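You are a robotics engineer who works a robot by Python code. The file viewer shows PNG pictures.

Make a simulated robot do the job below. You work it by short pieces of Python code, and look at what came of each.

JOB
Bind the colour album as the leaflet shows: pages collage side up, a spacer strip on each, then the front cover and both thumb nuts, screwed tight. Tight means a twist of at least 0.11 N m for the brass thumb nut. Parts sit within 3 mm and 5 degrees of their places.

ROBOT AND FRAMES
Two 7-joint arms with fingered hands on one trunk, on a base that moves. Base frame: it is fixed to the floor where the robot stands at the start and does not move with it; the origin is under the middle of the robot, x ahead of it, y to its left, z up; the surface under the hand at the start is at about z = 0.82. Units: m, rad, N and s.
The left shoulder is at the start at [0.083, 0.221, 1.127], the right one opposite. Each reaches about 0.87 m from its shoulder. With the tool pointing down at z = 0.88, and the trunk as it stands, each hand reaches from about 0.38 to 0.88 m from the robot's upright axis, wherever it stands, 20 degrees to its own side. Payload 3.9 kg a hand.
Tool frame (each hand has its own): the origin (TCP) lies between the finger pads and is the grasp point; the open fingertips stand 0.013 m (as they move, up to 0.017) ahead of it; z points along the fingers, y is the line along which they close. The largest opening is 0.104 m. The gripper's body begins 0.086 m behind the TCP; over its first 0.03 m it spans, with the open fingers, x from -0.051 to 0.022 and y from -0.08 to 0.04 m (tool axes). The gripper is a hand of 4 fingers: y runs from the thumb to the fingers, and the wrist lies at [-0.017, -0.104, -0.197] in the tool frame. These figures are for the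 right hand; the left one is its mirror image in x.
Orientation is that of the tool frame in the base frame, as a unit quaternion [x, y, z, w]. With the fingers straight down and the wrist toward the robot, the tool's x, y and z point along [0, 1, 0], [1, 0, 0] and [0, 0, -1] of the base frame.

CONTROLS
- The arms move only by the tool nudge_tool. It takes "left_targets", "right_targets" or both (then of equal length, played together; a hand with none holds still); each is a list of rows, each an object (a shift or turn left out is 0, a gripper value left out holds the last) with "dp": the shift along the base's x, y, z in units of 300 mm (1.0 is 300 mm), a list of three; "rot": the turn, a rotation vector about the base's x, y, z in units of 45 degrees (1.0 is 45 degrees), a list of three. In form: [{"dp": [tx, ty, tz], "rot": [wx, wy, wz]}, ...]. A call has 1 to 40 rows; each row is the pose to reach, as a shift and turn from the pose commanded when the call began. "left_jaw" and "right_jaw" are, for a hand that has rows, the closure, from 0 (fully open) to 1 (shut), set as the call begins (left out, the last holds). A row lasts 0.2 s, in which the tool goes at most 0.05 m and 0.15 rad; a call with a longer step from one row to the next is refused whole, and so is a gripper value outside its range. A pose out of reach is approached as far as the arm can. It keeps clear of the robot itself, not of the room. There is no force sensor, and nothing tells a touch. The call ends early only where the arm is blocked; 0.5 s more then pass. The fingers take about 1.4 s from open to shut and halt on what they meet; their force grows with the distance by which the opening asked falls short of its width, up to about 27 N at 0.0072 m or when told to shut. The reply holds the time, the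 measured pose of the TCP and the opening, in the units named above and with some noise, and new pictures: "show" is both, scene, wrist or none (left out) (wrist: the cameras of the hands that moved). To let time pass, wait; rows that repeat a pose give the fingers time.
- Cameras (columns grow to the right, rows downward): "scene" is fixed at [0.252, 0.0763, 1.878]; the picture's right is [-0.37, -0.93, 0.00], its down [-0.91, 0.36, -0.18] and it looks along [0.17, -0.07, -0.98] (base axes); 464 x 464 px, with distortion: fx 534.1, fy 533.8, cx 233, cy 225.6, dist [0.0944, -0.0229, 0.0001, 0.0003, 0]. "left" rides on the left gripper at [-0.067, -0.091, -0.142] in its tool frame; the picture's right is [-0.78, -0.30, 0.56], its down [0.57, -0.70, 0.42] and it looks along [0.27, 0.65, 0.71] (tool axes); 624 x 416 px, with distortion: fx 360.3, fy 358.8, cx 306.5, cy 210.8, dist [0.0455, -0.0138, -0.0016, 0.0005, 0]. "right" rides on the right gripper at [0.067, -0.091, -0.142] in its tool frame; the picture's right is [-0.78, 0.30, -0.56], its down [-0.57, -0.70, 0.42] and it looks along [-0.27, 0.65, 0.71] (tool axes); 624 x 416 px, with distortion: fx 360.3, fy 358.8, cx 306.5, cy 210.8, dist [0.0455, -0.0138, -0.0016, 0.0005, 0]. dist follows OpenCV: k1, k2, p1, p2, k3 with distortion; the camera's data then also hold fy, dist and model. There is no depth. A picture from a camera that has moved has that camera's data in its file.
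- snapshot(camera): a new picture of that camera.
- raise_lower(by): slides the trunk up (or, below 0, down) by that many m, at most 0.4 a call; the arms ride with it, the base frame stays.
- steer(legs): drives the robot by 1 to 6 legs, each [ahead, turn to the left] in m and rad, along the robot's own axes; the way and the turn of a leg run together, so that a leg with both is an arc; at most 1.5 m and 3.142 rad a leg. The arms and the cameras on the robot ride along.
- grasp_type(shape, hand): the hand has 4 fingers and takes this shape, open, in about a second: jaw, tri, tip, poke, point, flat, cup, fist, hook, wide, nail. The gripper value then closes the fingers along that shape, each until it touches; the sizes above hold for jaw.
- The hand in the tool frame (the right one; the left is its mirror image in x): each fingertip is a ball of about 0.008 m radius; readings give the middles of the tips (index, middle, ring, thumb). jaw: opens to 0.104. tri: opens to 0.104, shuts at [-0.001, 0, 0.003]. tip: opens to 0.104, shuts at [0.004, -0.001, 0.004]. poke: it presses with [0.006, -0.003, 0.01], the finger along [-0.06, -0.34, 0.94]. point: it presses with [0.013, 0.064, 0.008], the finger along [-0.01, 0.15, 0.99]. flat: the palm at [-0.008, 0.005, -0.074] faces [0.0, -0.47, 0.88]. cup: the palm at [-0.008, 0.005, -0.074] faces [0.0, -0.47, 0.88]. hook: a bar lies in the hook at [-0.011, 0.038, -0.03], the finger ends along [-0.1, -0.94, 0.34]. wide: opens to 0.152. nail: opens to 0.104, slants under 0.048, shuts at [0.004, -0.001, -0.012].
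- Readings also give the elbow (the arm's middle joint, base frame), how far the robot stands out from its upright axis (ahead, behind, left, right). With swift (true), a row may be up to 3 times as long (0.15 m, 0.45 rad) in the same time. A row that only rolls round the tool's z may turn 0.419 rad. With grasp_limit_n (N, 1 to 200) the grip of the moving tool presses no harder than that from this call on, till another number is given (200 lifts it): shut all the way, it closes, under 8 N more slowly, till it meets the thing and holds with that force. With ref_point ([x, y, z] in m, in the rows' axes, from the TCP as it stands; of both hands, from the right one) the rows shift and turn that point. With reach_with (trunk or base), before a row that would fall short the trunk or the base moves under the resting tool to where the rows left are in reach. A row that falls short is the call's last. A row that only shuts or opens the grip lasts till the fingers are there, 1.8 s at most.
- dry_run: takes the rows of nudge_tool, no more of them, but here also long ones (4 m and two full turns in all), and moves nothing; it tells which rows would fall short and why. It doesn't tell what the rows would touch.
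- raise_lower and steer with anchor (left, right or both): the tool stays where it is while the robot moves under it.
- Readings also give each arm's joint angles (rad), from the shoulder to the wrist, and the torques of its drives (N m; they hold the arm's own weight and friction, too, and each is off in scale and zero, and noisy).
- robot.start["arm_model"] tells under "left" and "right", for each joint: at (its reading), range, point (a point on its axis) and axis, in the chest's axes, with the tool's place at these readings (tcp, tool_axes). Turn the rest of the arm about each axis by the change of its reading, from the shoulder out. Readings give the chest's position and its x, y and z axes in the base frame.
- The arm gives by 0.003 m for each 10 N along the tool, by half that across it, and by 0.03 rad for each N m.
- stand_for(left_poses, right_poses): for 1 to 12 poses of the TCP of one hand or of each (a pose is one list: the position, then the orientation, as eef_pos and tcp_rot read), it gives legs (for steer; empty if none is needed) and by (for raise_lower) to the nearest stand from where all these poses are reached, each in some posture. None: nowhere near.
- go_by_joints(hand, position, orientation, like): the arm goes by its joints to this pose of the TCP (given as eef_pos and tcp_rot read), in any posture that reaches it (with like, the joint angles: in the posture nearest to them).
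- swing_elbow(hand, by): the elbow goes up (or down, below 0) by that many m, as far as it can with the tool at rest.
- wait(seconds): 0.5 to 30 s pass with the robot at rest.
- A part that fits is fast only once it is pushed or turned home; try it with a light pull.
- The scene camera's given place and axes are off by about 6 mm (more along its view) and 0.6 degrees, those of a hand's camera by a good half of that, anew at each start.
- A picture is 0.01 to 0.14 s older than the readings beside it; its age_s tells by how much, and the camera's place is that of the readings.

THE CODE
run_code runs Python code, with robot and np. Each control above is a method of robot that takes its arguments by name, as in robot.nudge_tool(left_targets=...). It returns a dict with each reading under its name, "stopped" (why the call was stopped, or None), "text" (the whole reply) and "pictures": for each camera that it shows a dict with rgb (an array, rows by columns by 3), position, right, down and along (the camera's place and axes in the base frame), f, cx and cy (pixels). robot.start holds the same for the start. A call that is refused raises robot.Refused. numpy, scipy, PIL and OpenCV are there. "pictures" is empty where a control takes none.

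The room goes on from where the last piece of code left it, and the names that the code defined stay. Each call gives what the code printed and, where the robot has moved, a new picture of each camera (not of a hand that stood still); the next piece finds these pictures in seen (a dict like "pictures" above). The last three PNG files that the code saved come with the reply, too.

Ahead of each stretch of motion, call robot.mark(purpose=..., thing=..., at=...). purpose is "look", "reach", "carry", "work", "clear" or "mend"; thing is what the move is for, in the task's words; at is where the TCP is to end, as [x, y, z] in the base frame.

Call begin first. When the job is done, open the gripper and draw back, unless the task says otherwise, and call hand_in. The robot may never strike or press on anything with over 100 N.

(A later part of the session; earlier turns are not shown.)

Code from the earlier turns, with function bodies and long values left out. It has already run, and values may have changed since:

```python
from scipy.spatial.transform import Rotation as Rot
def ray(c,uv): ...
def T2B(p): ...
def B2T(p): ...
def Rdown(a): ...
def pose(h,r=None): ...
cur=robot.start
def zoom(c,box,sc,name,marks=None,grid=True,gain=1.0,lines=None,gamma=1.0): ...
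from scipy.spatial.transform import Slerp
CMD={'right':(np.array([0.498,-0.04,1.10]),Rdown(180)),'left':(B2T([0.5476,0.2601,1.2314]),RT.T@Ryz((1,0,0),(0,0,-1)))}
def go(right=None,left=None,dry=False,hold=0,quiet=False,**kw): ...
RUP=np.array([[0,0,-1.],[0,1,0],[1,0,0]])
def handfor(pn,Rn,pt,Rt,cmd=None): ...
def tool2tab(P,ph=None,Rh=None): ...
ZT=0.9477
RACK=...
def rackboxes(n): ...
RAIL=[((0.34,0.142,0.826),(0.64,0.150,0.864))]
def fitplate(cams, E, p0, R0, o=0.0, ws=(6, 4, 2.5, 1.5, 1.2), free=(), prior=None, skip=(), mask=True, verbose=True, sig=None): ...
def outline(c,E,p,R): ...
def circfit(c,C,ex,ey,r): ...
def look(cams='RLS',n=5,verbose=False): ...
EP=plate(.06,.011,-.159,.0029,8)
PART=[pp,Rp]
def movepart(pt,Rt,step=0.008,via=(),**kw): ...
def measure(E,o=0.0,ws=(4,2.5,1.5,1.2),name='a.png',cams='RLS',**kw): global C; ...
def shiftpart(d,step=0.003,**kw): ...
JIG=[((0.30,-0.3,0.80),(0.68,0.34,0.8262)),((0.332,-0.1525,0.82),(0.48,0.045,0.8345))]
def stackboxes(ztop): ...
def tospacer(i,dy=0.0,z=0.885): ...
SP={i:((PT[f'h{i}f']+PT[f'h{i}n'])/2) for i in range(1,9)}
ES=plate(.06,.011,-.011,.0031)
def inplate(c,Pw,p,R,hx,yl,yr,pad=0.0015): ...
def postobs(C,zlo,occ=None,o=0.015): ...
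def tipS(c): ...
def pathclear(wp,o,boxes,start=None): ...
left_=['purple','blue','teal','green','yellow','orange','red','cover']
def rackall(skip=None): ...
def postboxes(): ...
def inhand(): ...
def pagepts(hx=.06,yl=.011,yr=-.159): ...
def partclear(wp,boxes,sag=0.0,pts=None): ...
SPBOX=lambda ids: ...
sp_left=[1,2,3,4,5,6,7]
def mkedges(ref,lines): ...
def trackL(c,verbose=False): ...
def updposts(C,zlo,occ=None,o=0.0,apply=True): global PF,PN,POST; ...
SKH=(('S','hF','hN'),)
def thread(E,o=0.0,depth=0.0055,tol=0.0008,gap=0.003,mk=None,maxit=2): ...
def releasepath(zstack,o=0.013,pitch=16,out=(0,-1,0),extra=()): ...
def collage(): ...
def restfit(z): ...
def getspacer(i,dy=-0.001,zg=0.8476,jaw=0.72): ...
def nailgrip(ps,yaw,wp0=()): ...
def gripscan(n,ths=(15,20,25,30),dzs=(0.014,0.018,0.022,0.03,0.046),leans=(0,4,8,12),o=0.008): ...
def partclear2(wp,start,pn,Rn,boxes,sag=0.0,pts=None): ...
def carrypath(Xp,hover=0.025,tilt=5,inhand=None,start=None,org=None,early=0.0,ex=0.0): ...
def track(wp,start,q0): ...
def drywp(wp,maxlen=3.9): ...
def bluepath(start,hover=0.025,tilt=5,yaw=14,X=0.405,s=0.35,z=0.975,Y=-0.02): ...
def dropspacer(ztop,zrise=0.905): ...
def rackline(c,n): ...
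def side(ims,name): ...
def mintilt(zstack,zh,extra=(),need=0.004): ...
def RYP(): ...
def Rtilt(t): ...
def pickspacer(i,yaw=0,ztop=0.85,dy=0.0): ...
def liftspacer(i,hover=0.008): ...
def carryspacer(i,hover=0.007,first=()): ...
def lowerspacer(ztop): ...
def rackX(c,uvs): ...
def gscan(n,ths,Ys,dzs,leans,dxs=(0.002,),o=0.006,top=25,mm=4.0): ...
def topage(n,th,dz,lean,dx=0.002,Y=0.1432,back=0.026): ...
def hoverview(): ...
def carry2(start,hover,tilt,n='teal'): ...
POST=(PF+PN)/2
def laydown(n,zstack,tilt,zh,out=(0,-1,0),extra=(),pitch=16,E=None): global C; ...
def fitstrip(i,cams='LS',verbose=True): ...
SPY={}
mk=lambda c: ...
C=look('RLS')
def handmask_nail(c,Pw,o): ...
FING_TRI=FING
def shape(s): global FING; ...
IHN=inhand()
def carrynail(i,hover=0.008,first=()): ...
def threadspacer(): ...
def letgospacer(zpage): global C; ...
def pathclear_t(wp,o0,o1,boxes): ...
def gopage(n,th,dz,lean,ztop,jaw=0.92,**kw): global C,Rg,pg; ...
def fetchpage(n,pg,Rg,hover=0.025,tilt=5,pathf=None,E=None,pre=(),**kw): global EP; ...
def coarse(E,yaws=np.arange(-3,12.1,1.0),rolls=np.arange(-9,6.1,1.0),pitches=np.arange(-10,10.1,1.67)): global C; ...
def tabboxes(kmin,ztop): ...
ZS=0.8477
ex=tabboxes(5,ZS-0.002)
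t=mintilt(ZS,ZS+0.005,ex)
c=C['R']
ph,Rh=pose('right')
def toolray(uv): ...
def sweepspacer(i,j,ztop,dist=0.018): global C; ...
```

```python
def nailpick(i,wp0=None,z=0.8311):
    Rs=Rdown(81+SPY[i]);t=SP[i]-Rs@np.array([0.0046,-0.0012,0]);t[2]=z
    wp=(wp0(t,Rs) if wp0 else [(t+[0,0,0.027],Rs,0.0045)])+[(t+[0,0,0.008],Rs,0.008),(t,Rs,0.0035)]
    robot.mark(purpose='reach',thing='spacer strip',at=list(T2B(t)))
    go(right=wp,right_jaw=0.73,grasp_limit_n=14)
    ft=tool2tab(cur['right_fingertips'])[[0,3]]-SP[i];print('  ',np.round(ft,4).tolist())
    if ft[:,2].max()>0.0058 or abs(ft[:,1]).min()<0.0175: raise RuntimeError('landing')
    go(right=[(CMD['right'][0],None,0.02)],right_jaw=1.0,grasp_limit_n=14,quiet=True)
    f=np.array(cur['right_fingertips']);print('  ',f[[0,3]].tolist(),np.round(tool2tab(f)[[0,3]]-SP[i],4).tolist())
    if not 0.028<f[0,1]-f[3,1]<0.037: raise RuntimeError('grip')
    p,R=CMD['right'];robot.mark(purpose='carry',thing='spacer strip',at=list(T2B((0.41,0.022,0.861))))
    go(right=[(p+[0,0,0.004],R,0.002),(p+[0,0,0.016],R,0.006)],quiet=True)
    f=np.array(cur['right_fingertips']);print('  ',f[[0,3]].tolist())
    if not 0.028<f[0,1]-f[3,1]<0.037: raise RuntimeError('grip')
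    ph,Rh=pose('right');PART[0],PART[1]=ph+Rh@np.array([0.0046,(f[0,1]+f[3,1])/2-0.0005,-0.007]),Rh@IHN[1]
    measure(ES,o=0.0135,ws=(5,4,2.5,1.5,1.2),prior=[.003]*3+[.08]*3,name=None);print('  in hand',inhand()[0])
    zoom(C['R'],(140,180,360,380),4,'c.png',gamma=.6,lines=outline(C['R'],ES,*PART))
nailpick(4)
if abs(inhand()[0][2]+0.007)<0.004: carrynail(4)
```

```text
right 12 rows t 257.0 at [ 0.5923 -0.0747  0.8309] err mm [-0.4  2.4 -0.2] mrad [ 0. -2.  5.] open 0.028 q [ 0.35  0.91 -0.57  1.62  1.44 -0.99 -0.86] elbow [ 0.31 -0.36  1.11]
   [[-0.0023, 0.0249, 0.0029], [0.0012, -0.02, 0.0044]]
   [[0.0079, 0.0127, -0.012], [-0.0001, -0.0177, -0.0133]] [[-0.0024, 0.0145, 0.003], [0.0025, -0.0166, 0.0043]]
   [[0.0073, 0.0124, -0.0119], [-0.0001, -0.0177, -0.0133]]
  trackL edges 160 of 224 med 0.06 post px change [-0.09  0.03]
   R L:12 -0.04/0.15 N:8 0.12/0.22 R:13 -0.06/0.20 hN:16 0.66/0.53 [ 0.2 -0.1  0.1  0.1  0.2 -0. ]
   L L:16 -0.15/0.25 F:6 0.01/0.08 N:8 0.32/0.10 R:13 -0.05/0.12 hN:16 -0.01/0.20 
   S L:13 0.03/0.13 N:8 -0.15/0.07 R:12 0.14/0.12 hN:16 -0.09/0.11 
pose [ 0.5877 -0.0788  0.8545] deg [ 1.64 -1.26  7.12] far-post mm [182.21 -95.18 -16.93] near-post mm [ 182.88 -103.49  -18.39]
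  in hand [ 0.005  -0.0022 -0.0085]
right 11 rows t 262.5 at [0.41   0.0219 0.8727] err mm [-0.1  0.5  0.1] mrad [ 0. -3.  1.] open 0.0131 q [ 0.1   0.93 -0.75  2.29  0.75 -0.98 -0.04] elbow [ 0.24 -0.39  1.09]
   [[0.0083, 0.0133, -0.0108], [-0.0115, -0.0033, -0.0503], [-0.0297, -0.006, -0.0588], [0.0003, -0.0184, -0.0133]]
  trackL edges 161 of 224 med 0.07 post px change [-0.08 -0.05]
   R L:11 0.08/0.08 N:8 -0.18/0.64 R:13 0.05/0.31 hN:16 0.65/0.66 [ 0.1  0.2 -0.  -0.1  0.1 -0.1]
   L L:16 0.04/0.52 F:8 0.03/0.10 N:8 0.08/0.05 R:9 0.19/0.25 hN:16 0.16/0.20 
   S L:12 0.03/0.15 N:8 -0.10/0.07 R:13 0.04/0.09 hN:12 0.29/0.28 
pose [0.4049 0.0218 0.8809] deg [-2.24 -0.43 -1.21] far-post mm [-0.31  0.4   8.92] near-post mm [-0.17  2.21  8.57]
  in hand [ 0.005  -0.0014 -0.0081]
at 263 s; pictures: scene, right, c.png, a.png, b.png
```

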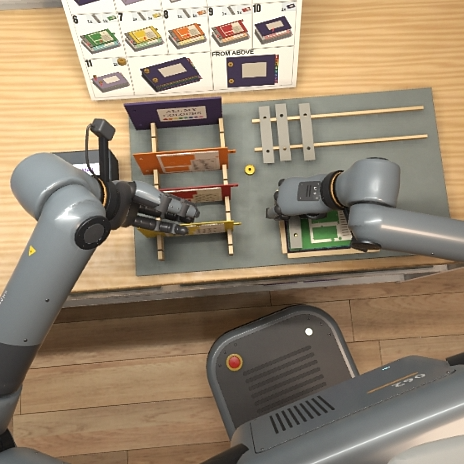

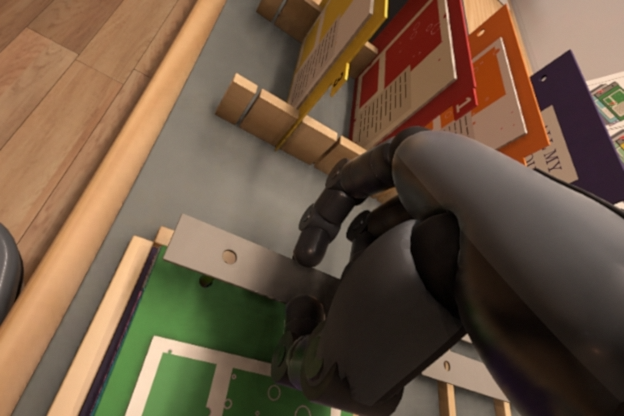

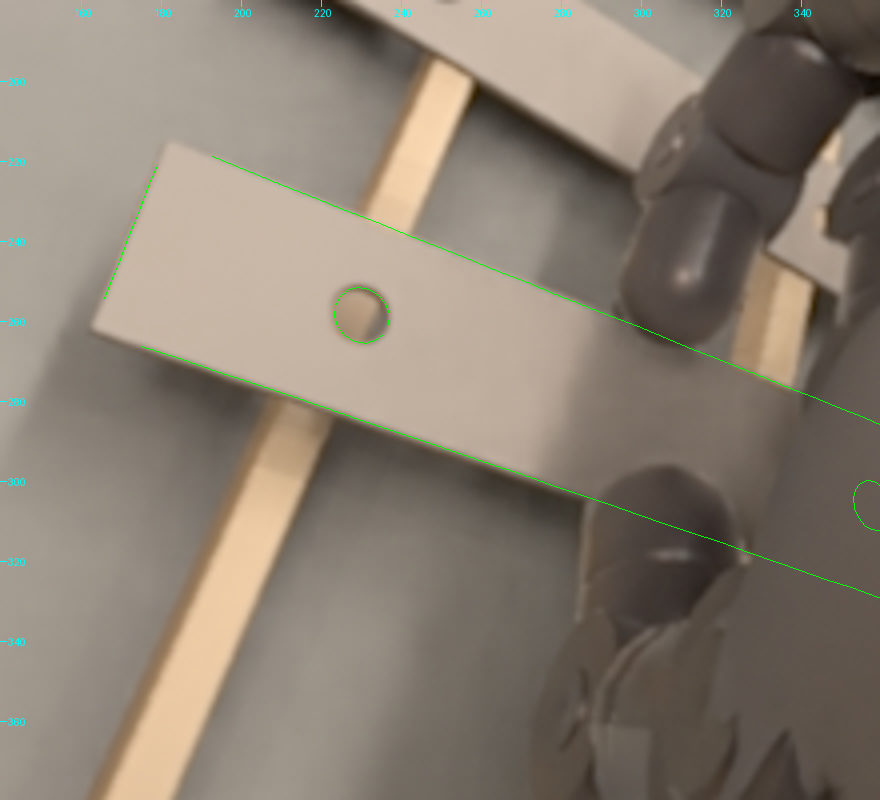

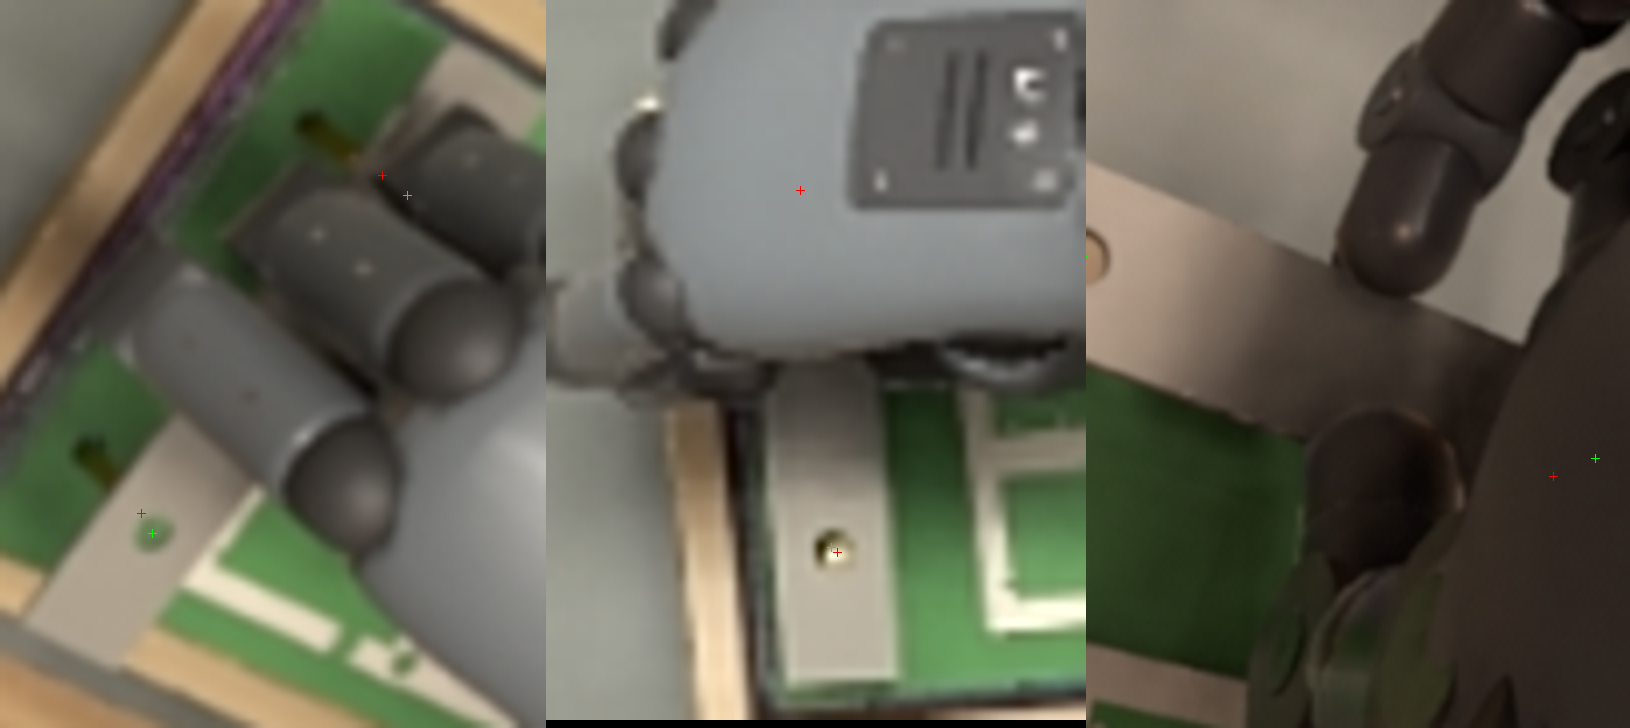

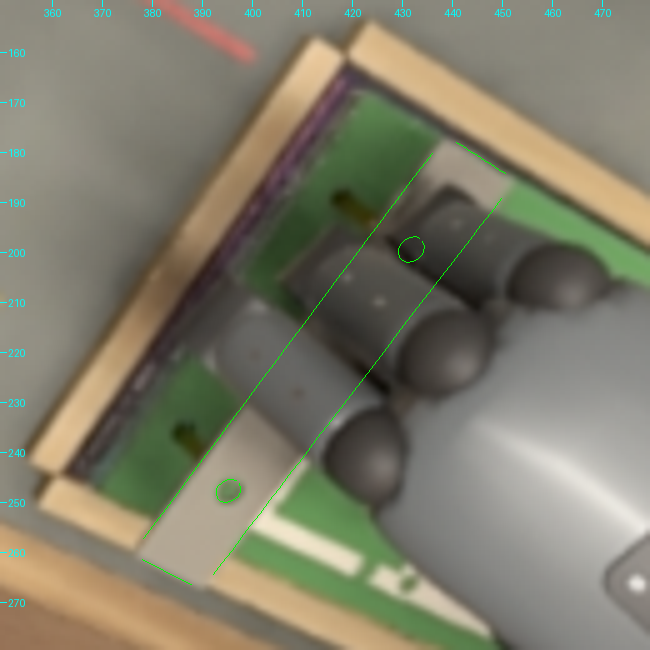

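```python
threadspacer()
```

```text
right 2 rows t 263.3 at [0.4094 0.02   0.868 ] err mm [-0.9 -0.2  0.7] mrad [ 2. -2. -5.] open 0.0131 q [ 0.11  0.94 -0.76  2.27  0.78 -0.97 -0.08] elbow [ 0.25 -0.39  1.09]
  trackL edges 168 of 224 med 0.07 post px change [-0.13  0.18]
   R L:12 0.01/0.10 N:8 -0.10/0.61 R:13 0.02/0.42 [ 0.3 -0.3  0.1  0.5  0.4  0. ]
   L L:17 0.00/0.35 F:8 -0.08/0.04 N:8 -0.79/0.08 R:9 0.07/0.16 hN:16 0.23/0.16 
   S L:12 -0.00/0.10 N:8 0.10/0.11 R:13 0.14/0.10 
pose [0.4053 0.02   0.8747] deg [-2.51  0.18  0.22] far-post mm [ 0.08 -0.6   2.33] near-post mm [ 0.2  -0.51  2.77]
right 4 rows t 264.6 at [0.4103 0.0206 0.8618] err mm [0.1 0.1 1.2] mrad [ 2. -2. -5.] open 0.013 q [ 0.11  0.93 -0.77  2.26  0.78 -0.96 -0.08] elbow [ 0.25 -0.39  1.09]
   [[0.0083, 0.0133, -0.0108], [-0.0115, -0.0033, -0.0503], [-0.0297, -0.006, -0.0588], [0.0003, -0.0184, -0.0133]] [6.33, 7.2, 4.3, 3.41, -1.04, 0.74, -0.02]
  trackL edges 166 of 224 med 0.07 post px change [-0.05  0.21]
   R L:12 -0.03/0.13 N:8 -0.13/0.50 R:13 -0.05/0.31 [ 0.6 -0.   0.3  0.1  0.8 -0.1]
   L L:17 -0.03/0.33 F:8 -0.05/0.05 N:5 0.35/0.13 R:8 -0.15/0.04 
   S L:13 -0.05/0.12 N:8 -0.02/0.08 R:13 0.17/0.14 
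pose [0.4054 0.0199 0.8682] deg [-2.5   0.31  0.32] far-post mm [ 0.12 -0.58 -4.23] near-post mm [ 0.24 -0.61 -3.64]
at 265 s; pictures: scene, right, a.png
```

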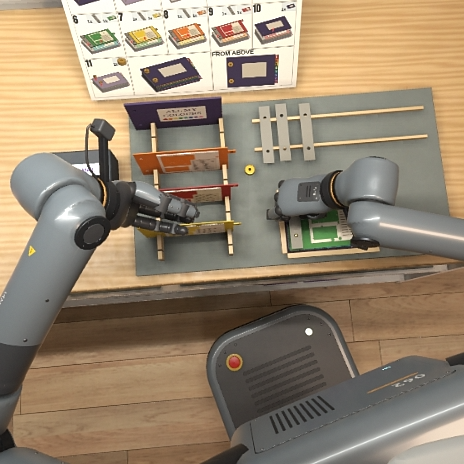

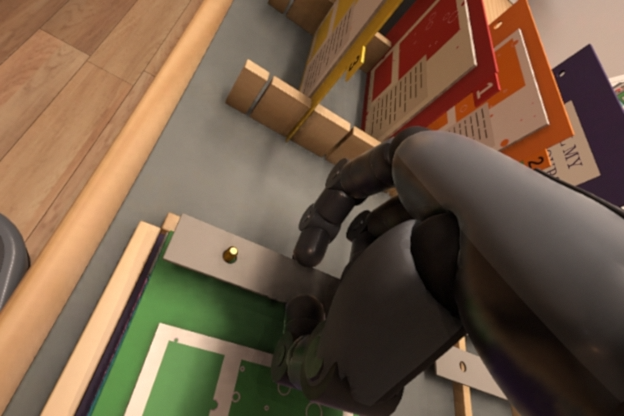

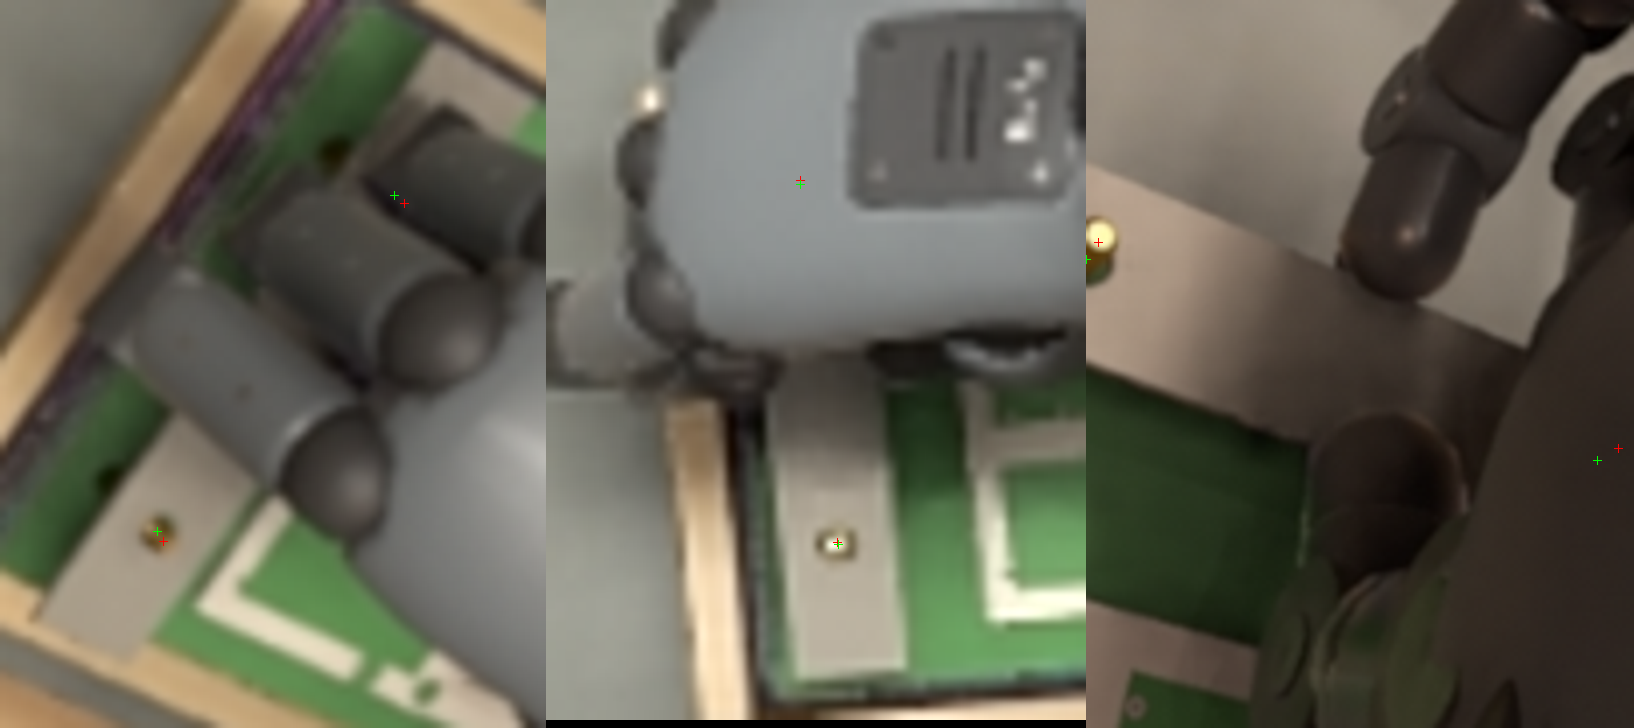

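```python
letgospacer(0.8493)
FING=FING_TRI
def nearpath(start,hover=0.025,tilt=5,n='yellow',yaw=12,X=0.425,s=0.35,z=0.987,Y=-0.02):
    p,R=start;pf,Rf=handfor(np.array([RACK[n][0]+.0005,0.2925,ZT-0.06]),RUP,POST+[0,0,hover],Rtilt(tilt),cmd=(p,R))
    sl=Slerp([0,1],Rot.from_matrix([R,Rf]));S=lambda s:sl(s).as_matrix();Rz=lambda a:Rot.from_euler('z',np.radians(a)).as_matrix()
    return [(p+[0,0,0.03],R,0.012,1.5),(p+[0,0,0.062],R,0.016),((X,Y,z),Rz(yaw)@S(s),0.04),((pf[0],pf[1],0.938),Rz(yaw*.2)@S(0.85),0.035),(pf,Rf,0.025)]
wp0,pg,Rg=topage('yellow',20,0.016,8);wp0=wp0[1:]
for kw in(dict(),dict(s=.45,z=.992),dict(yaw=8,X=.415,s=.4,z=.99)):
    w2=nearpath((pg,Rg),**kw);wp=wp0+[(pg,Rg,0.008)]+w2
    print(kw,drywp(wp)[1][:60])
    print('  ',partclear2(w2,(pg,Rg),np.array([RACK['yellow'][0],0.2925,ZT-.06]),RUP,postboxes(),sag=0.12))
    print('  ',partclear2(w2,(pg,Rg),np.array([RACK['yellow'][0],0.2925,ZT-.06]),RUP,rackboxes('red')+RAIL,sag=0.12))
    o_,q=track(wp,None,cur['right_joint angles']);print('  ',[float(b) for a,b in o_][16:],q)
```

```text
right 3 rows t 266.9 at [0.4104 0.0202 0.8995] err mm [ 0.2 -0.3 -0.5] mrad [ 4. -0. -5.] open 0.0315 q [ 0.13  0.98 -0.71  2.34  0.83 -1.02 -0.04] elbow [ 0.25 -0.4   1.1 ]
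{} every row is in reach
right fingertips at the last pose, as 
   [113. 113. 113. 113. 111.  89.  50.  13.   8.  11.  17.  21.  22.  21.  18.  14.  10.   5.   3.]
   [ -2.  -2.  -2.  -2.   6.  12.   9.   6.   4.  18.  38.  39.  42.  54.  71.  87.  96. 103. 104.]
   [0.44, 0.46, 0.48, 0.47, 0.43, 0.4, 0.35, 0.27, 0.16, 0.07, 0.03, 0.03, 0.04, 0.07, 0.11, 0.18, 0.26, 0.34, 0.42, 0.48, 0.51] [-0.1322  1.3172 -0.2839  2.0063  1.8837 -1.1345  1.7408]
{'s': 0.45, 'z': 0.992} every row is in reach
right fingertips at the last pose, as 
   [113. 113. 113. 113. 111.  94.  62.  30.  14.  21.  29.  33.  32.  28.  21.  15.  10.   5.   3.]
   [ -2.  -2.  -2.  -2.   6.  13.  12.  11.  11.  13.  27.  45.  38.  48.  67.  86.  96. 103. 104.]
   [0.44, 0.46, 0.48, 0.47, 0.44, 0.4, 0.35, 0.28, 0.17, 0.08, 0.01, 0.0, 0.0, 0.04, 0.09, 0.17, 0.25, 0.34, 0.42, 0.48, 0.51] [-0.1424  1.2993 -0.2664  2.0064  1.8684 -1.1499  1.7459]
{'yaw': 8, 'X': 0.415, 's': 0.4, 'z': 0.99} every row is in reach
right fingertips at the last pose, as 
   [113. 113. 113. 113. 111.  93.  59.  24.  13.  21.  27.  29.  27.  23.  19.  14.   9.   5.   3.]
   [ -2.  -2.  -2.  -2.   5.  12.  11.  10.   9.  10.  28.  39.  38.  51.  69.  87.  96. 103. 104.]
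   [0.43, 0.46, 0.48, 0.47, 0.44, 0.4, 0.36, 0.29, 0.18, 0.08, 0.01, 0.0, 0.0, 0.02, 0.06, 0.14, 0.24, 0.33, 0.41, 0.48, 0.51] [-0.1298  1.3213 -0.2881  2.0062  1.8873 -1.131   1.7396]
at 267 s; pictures: scene, right, b.png
```

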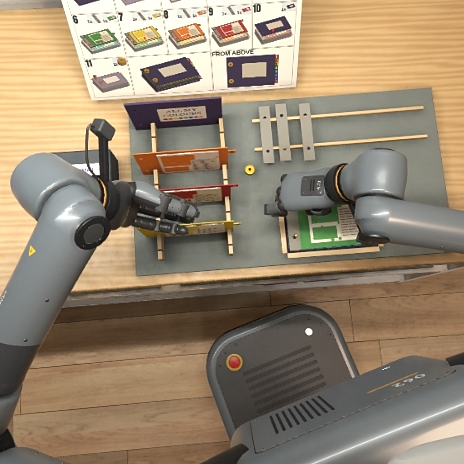

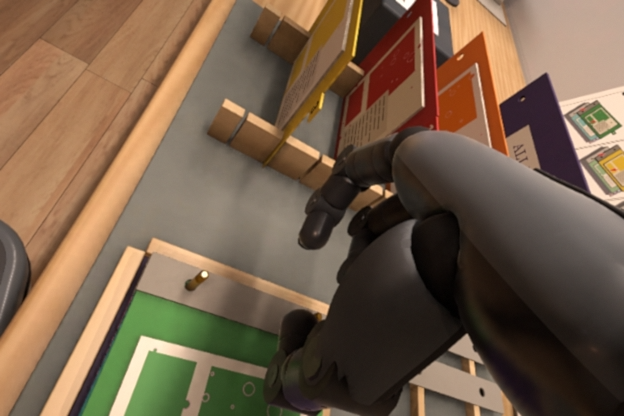

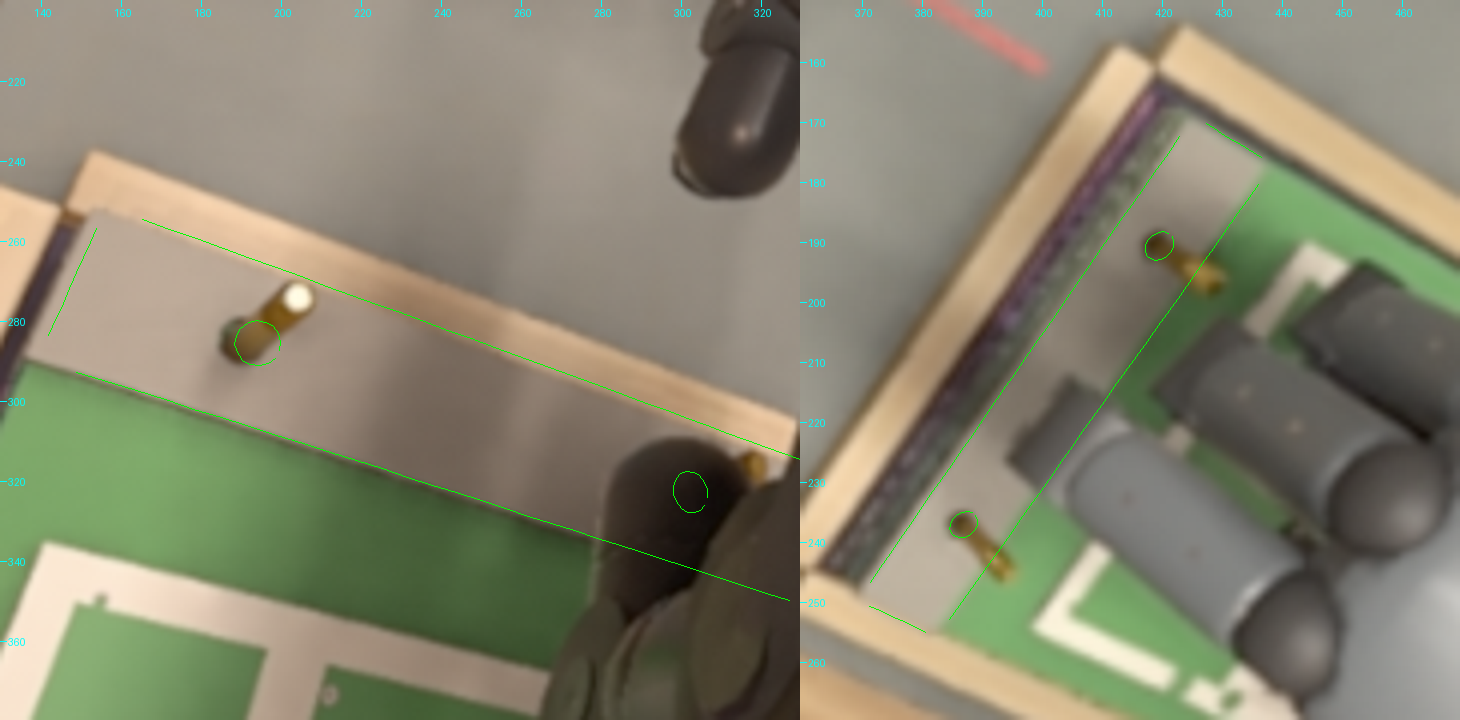

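```python
def gopage(n,th,dz,lean,ztop,jaw=0.92,pathf=None,**kw):
    global pg,Rg,C,FING
    FING=FING_TRI
    wp0,pg,Rg=topage(n,th,dz,lean,**kw);wp0=wp0[1:];wp0[0]=wp0[0]+(1.5,)
    c=pathclear_t(wp0,0.104,0.0084,JIG+postboxes()+rackall()+stackboxes(ztop));print('path',c)
    if c[0]<3: raise RuntimeError('path')
    w2=pathf((pg,Rg)) if pathf else carry2((pg,Rg),0.025,5,n);tx=drywp(wp0+[(pg,Rg,0.008)]+w2)[1]
    print(partclear2(w2,(pg,Rg),np.array([RACK[n][0],0.2925,ZT-.06]),RUP,postboxes(),sag=0.05))
    if 'every row is in reach' not in tx: print(tx);raise RuntimeError('reach')
    robot.mark(purpose='reach',thing=n+' page' if n!='cover' else 'front cover',at=list(T2B(pg)))
    shape('tri')
    go(right=wp0,right_jaw=jaw,grasp_limit_n=200)
    C=look('RLS')
    side([zoom(C['R'],(120,160,420,400),3.5,None,gamma=.75,lines=[rackline(C['R'],m) for m in left_ if abs(RACK[m][0]-RACK[n][0])<0.04])],'a.png')
    print(np.round(tool2tab(cur['right_fingertips']),4))
YK=dict(s=.42,z=.99)
gopage('yellow',20,0.016,8,0.854,pathf=lambda s:nearpath(s,**YK))
```

```text
path (np.float64(6.1), 'm', 16, 17)
[113. 113. 113. 113. 111.  93.  60.  29.  20.  25.  31.  35.  36.  34.  30.  26.  21.  16.  15.]
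right 17 rows t 271.7 at [0.3912 0.1197 0.9406] err mm [0.6 0.7 0.1] mrad [ 4. -2. -2.] open 0.0078 q [-0.73  0.   -0.64  2.22  0.22 -0.3   0.76] elbow [-0.05 -0.21  1.04]
[[0.4033 0.1251 0.9481]
 [0.4029 0.118  0.9297]
 [0.3764 0.061  0.9308]
 [0.3783 0.125  0.9386]]
at 272 s; pictures: scene, right, a.png
```

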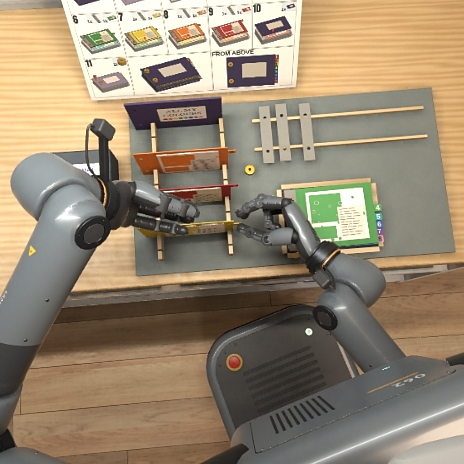

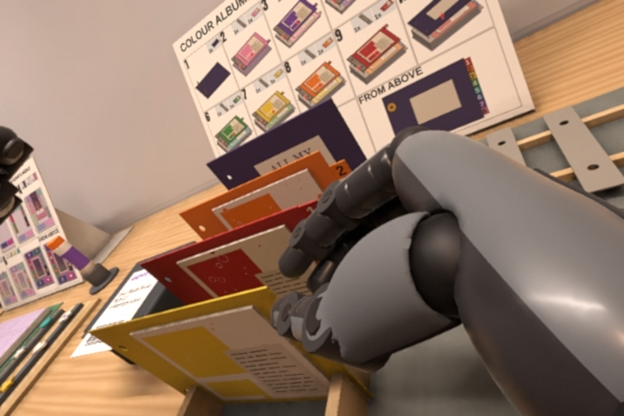

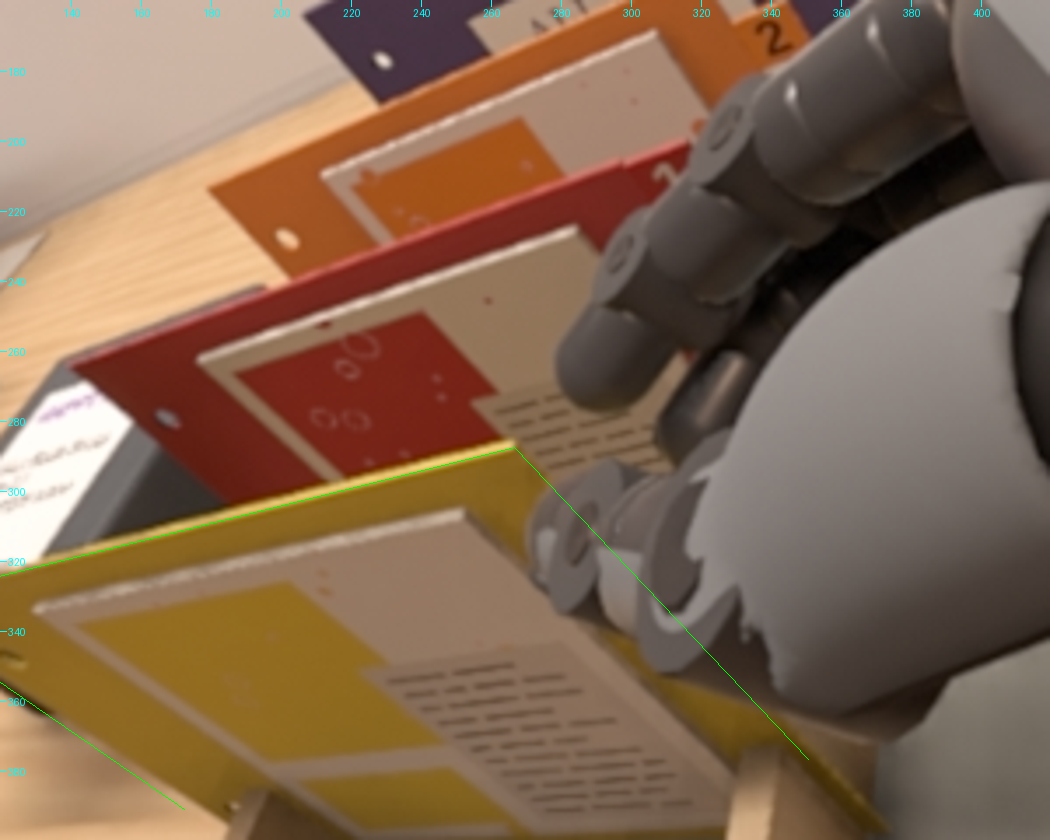

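```python
fetchpage('yellow',pg,Rg,pathf=nearpath,**YK)
hoverview()
```

```text
right 5 rows t 273.1 at [0.3934 0.1449 0.9322] err mm [-0.8  1.7  0.5] mrad [ 3. -2. -1.] open 0.0078 q [-0.68 -0.04 -0.67  2.12  0.08 -0.26  0.88] elbow [-0.04 -0.2   1.03]
[[0.0067, 0.0064, 0.0038], [-0.0112, 0.0071, 0.0027], [-0.0303, -0.0072, -0.0579], [0.0006, -0.0047, 0.0019]]
right 19 rows t 279.0 at [ 0.4497 -0.1282  0.9094] err mm [-0.2 -0.   0.7] mrad [ 3. -1.  1.] open 0.0001 q [-0.01  1.47 -0.47  2.01  2.03 -1.01  1.68] elbow [ 0.24 -0.46  1.23]
[[0.0067, 0.0064, 0.0038], [-0.0106, 0.0059, 0.0028], [-0.0301, -0.0041, -0.0646], [0.0006, -0.0047, 0.0019]]
coarse [[348.3, -3.0, 1.7, 1.0], [346.1, -3.0, 0.0, 1.0], [346.1, -3.0, 1.7, 2.0]]
  trackL edges 167 of 224 med 0.06 post px change [0.07 0.04]
   R L:29 -0.13/0.18 F:30 0.07/0.16 N:30 0.09/0.08 R:5 -0.11/0.26 hF:16 0.06/0.34 hN:16 0.12/0.13 [-0.1 -0.  -0.4 -0.5  0.5  0.1]
   L L:30 -0.08/0.18 F:30 -0.07/0.08 N:30 0.06/0.05 R:19 -0.15/0.08 hF:16 -0.04/0.09 hN:15 -0.25/0.28 
   S L:30 -0.04/0.11 F:29 0.15/0.46 N:30 -0.14/0.13 R:18 0.07/0.11 
pose [0.4012 0.02   0.8904] deg [-7.82  1.18  2.19] far-post mm [-4.08  0.56 17.36] near-post mm [-3.9  -1.67 19.18]
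(array([ 0.0063, -0.0155,  0.1561]), array([[ 0.9503,  0.3091,  0.0369],
       [ 0.0648, -0.0806, -0.9946],
       [-0.3045,  0.9476, -0.0966]]))
at 279 s; pictures: scene, right, a.png, b.png
```

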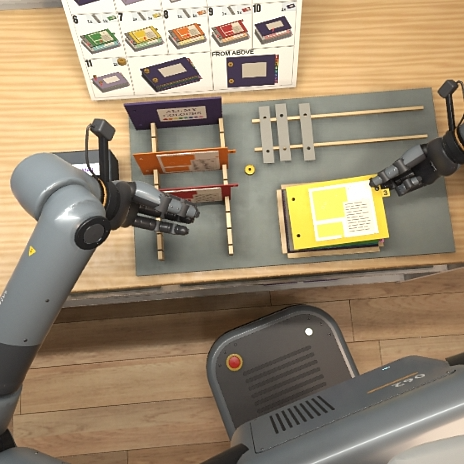

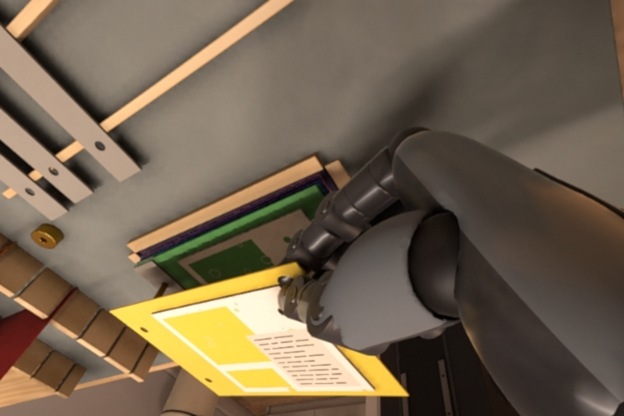

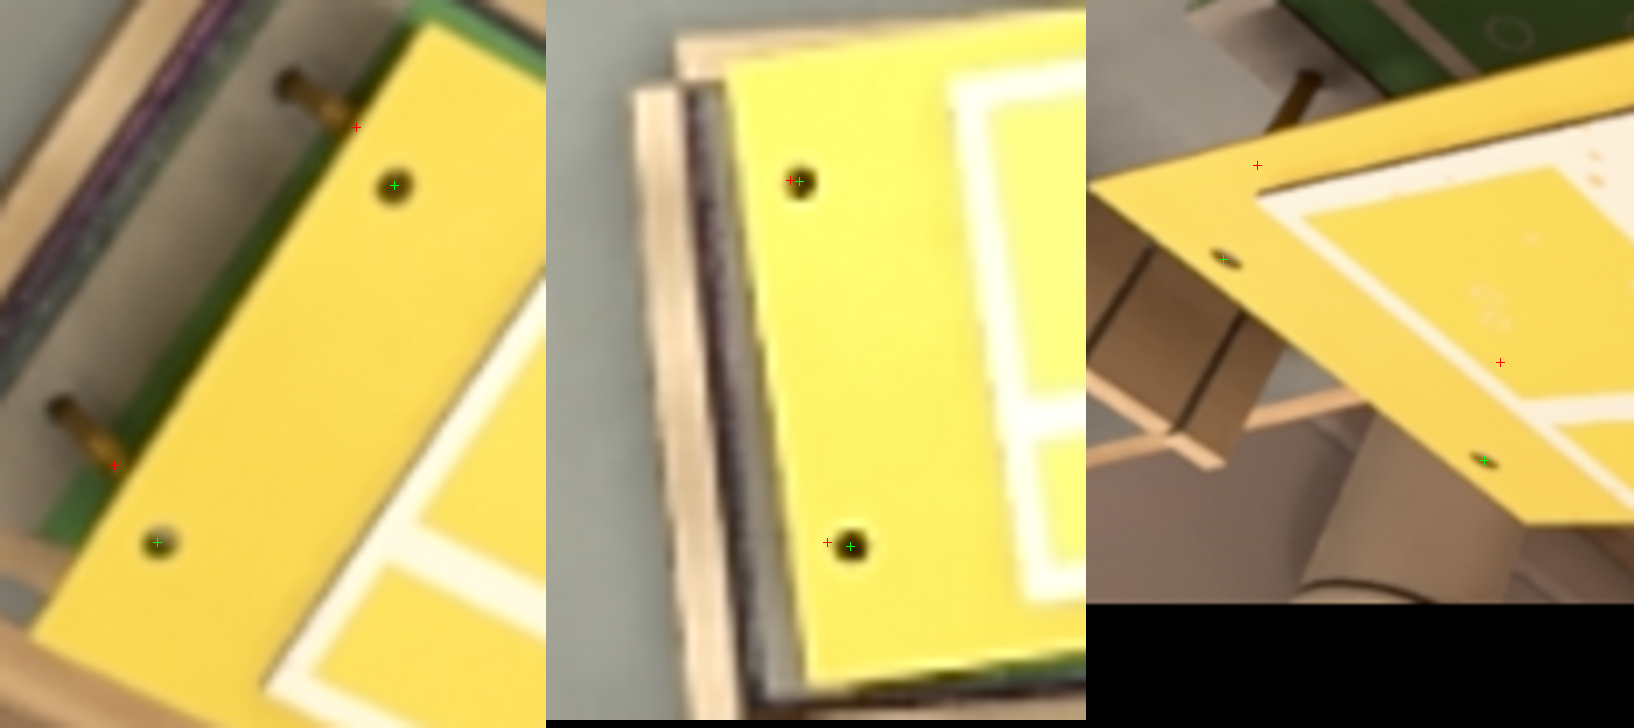

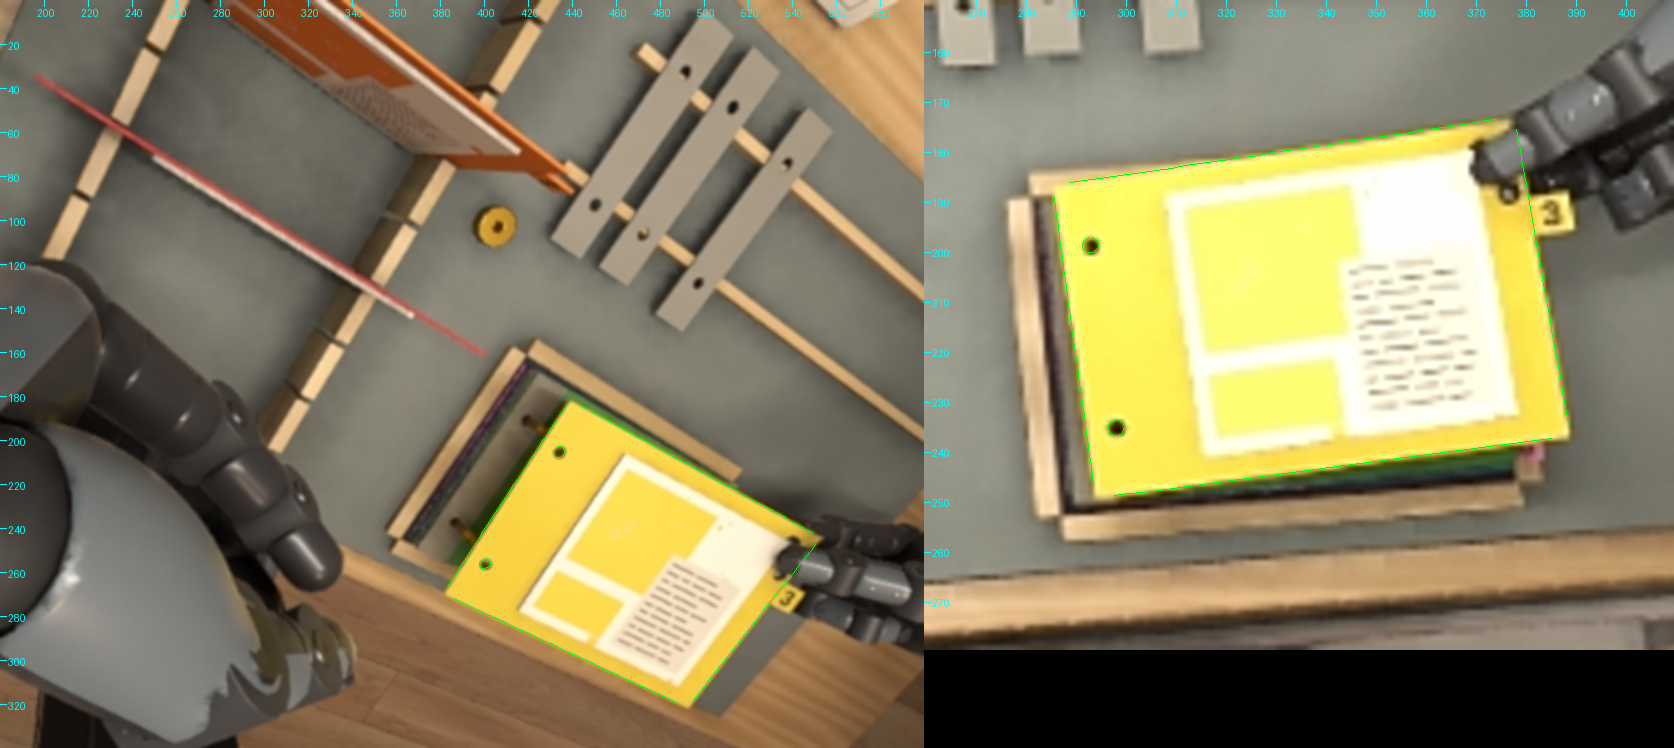

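```python
movepart(POST+[0,0,.0045],Rtilt(8.5))
measure(EP,skip=SKH,name=None);print(inhand()[0],cur['right_fingertips'])
thread(EP)
```

```text
right 3 rows t 280.1 at [ 0.4489 -0.1302  0.8971] err mm [ 0.2 -1.4 -0.6] mrad [ 1. -3.  2.] open 0.0001 q [-0.04  1.47 -0.48  2.03  1.99 -0.94  1.7 ] elbow [ 0.24 -0.46  1.23]
  trackL edges 167 of 224 med 0.05 post px change [-0.09 -0.07]
   R L:29 -0.09/0.16 F:30 0.05/0.20 N:30 0.07/0.09 R:9 -0.11/0.21 hF:16 -0.15/0.26 hN:16 0.05/0.15 [-0.4  0.1 -0.2 -0.5 -0.  -0. ]
   L L:30 -0.06/0.13 F:30 -0.05/0.10 N:30 0.02/0.21 R:19 -0.11/0.07 hF:16 -0.14/0.15 hN:16 0.02/0.43 
   S L:30 -0.05/0.13 F:30 -0.04/0.43 N:30 -0.16/0.12 R:18 0.09/0.11 
pose [0.4058 0.0207 0.8762] deg [-8.39 -0.28 -0.08] far-post mm [ 0.59 -0.05  4.18] near-post mm [0.71 0.37 4.04]
[ 0.0071 -0.0172  0.1572] [[0.0068, 0.0057, 0.0037], [-0.0106, 0.0059, 0.0028], [-0.0301, -0.0041, -0.0646], [0.0006, -0.0047, 0.0019]]
right 5 rows t 281.3 at [ 0.4482 -0.1289  0.8892] err mm [-0.  -0.   1.1] mrad [ 1. -3.  2.] open 0.0001 q [-0.03  1.45 -0.5   2.01  1.97 -0.94  1.7 ] elbow [ 0.24 -0.46  1.22]
  expect z -5.5 [6.64, 14.7, 5.81, 0.6, -0.08, 0.27, -0.07]
  trackL edges 167 of 224 med 0.05 post px change [-0.06  0.25]
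   R L:30 0.02/0.08 F:30 0.02/0.21 N:30 0.01/0.09 R:3 -1.93/0.02 [-0.6  0.  -0.2 -0.2 -1.1  0.4]
   L L:30 0.02/0.07 F:30 -0.10/0.08 N:27 -0.02/0.46 R:19 -0.03/0.03 
   S L:30 -0.10/0.18 F:25 -0.01/0.21 N:30 -0.14/0.13 R:18 0.07/0.16 
pose [0.4057 0.0206 0.8673] deg [-8.37 -0.2  -0.13] far-post mm [ 0.46 -0.14 -4.84] near-post mm [ 0.58  0.34 -4.9 ]
at 281 s; pictures: scene, right, a.png
```

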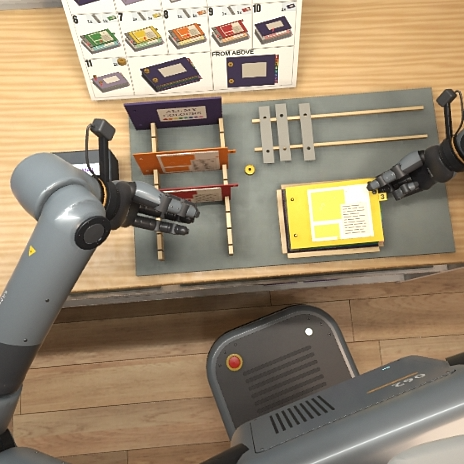

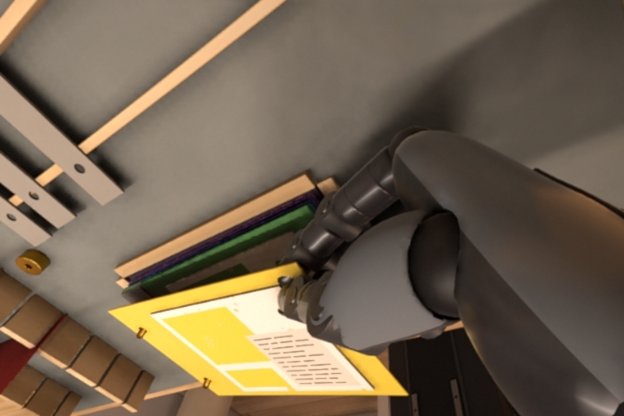

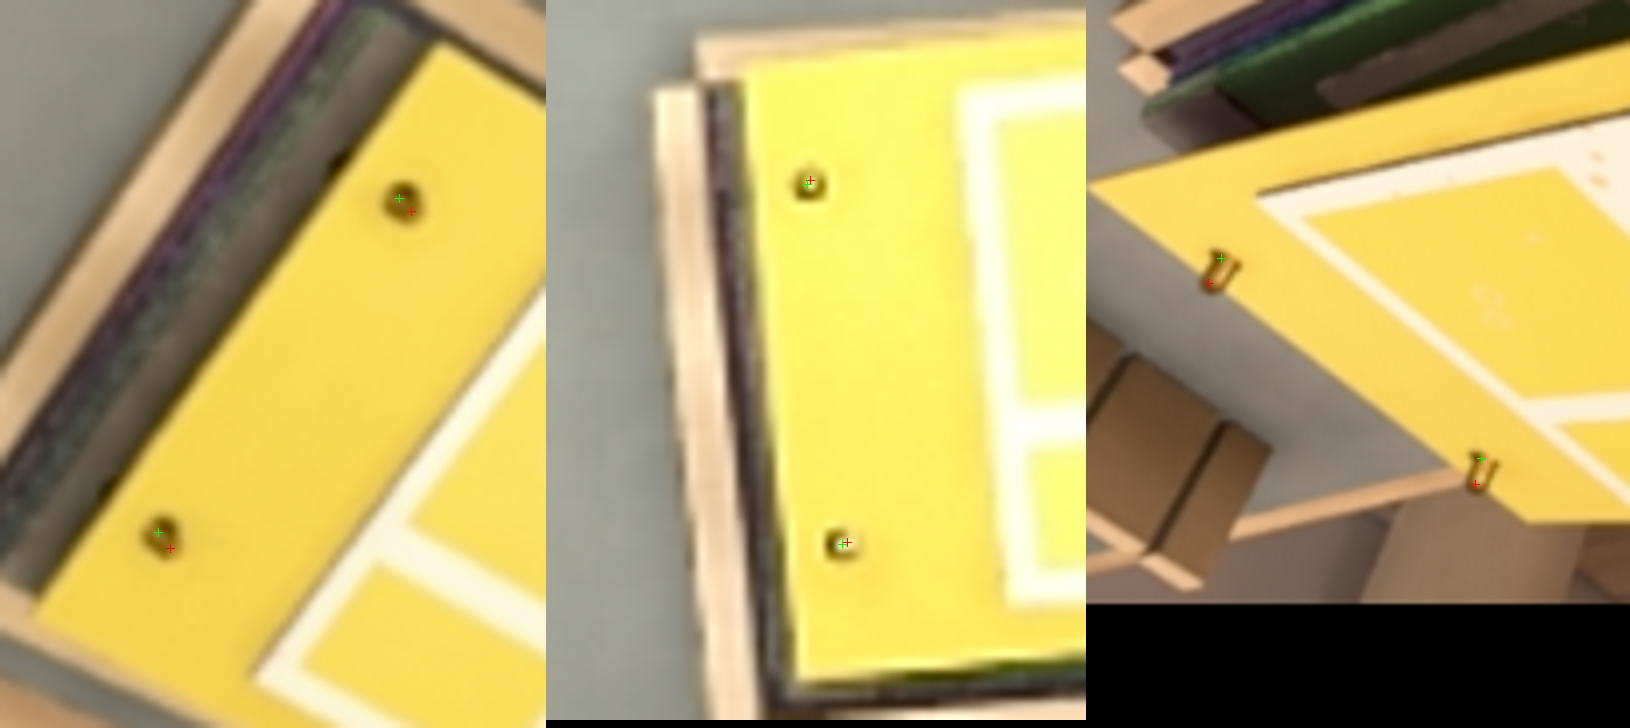

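```python
ZS=0.8513;ex=tabboxes(4,ZS-0.002);t=mintilt(ZS,ZS+0.005,ex);print(t)
laydown('yellow page',ZS,t,ZS+0.005,extra=ex,out=(0.5,-1,0))
restfit(ZS+0.0016);
```

```text
11.5
  clearance (np.float64(0.004076281505070469), np.str_('m'))
right 4 rows t 282.4 at [ 0.4481 -0.1284  0.8857] err mm [-0.8 -0.5  0.6] mrad [-2. -1.  3.] open 0.0001 q [ 0.    1.46 -0.53  2.04  1.89 -0.95  1.78] elbow [ 0.24 -0.46  1.23]
  lay-down z 0.8851 -> 0.8791 clear mid (np.float64(0.005605134126045318), np.str_('m')) end (np.float64(0.011260760971607994), np.str_('i'))
right 11 rows t 286.6 at [ 0.4675 -0.1659  0.8936] err mm [-0.6  0.4  0.5] mrad [ 4. -0.  2.] open 0.015 q [ 0.05  1.59 -0.57  2.14  1.66 -0.97  2.01] elbow [ 0.25 -0.46  1.26]
  trackL edges 167 of 224 med 0.05 post px change [-0.07  0.23]
resting page: centre off [  2.    0.6 852.2] deg [0.1 0.1 1.1]
at 287 s; pictures: scene, right, a.png
```

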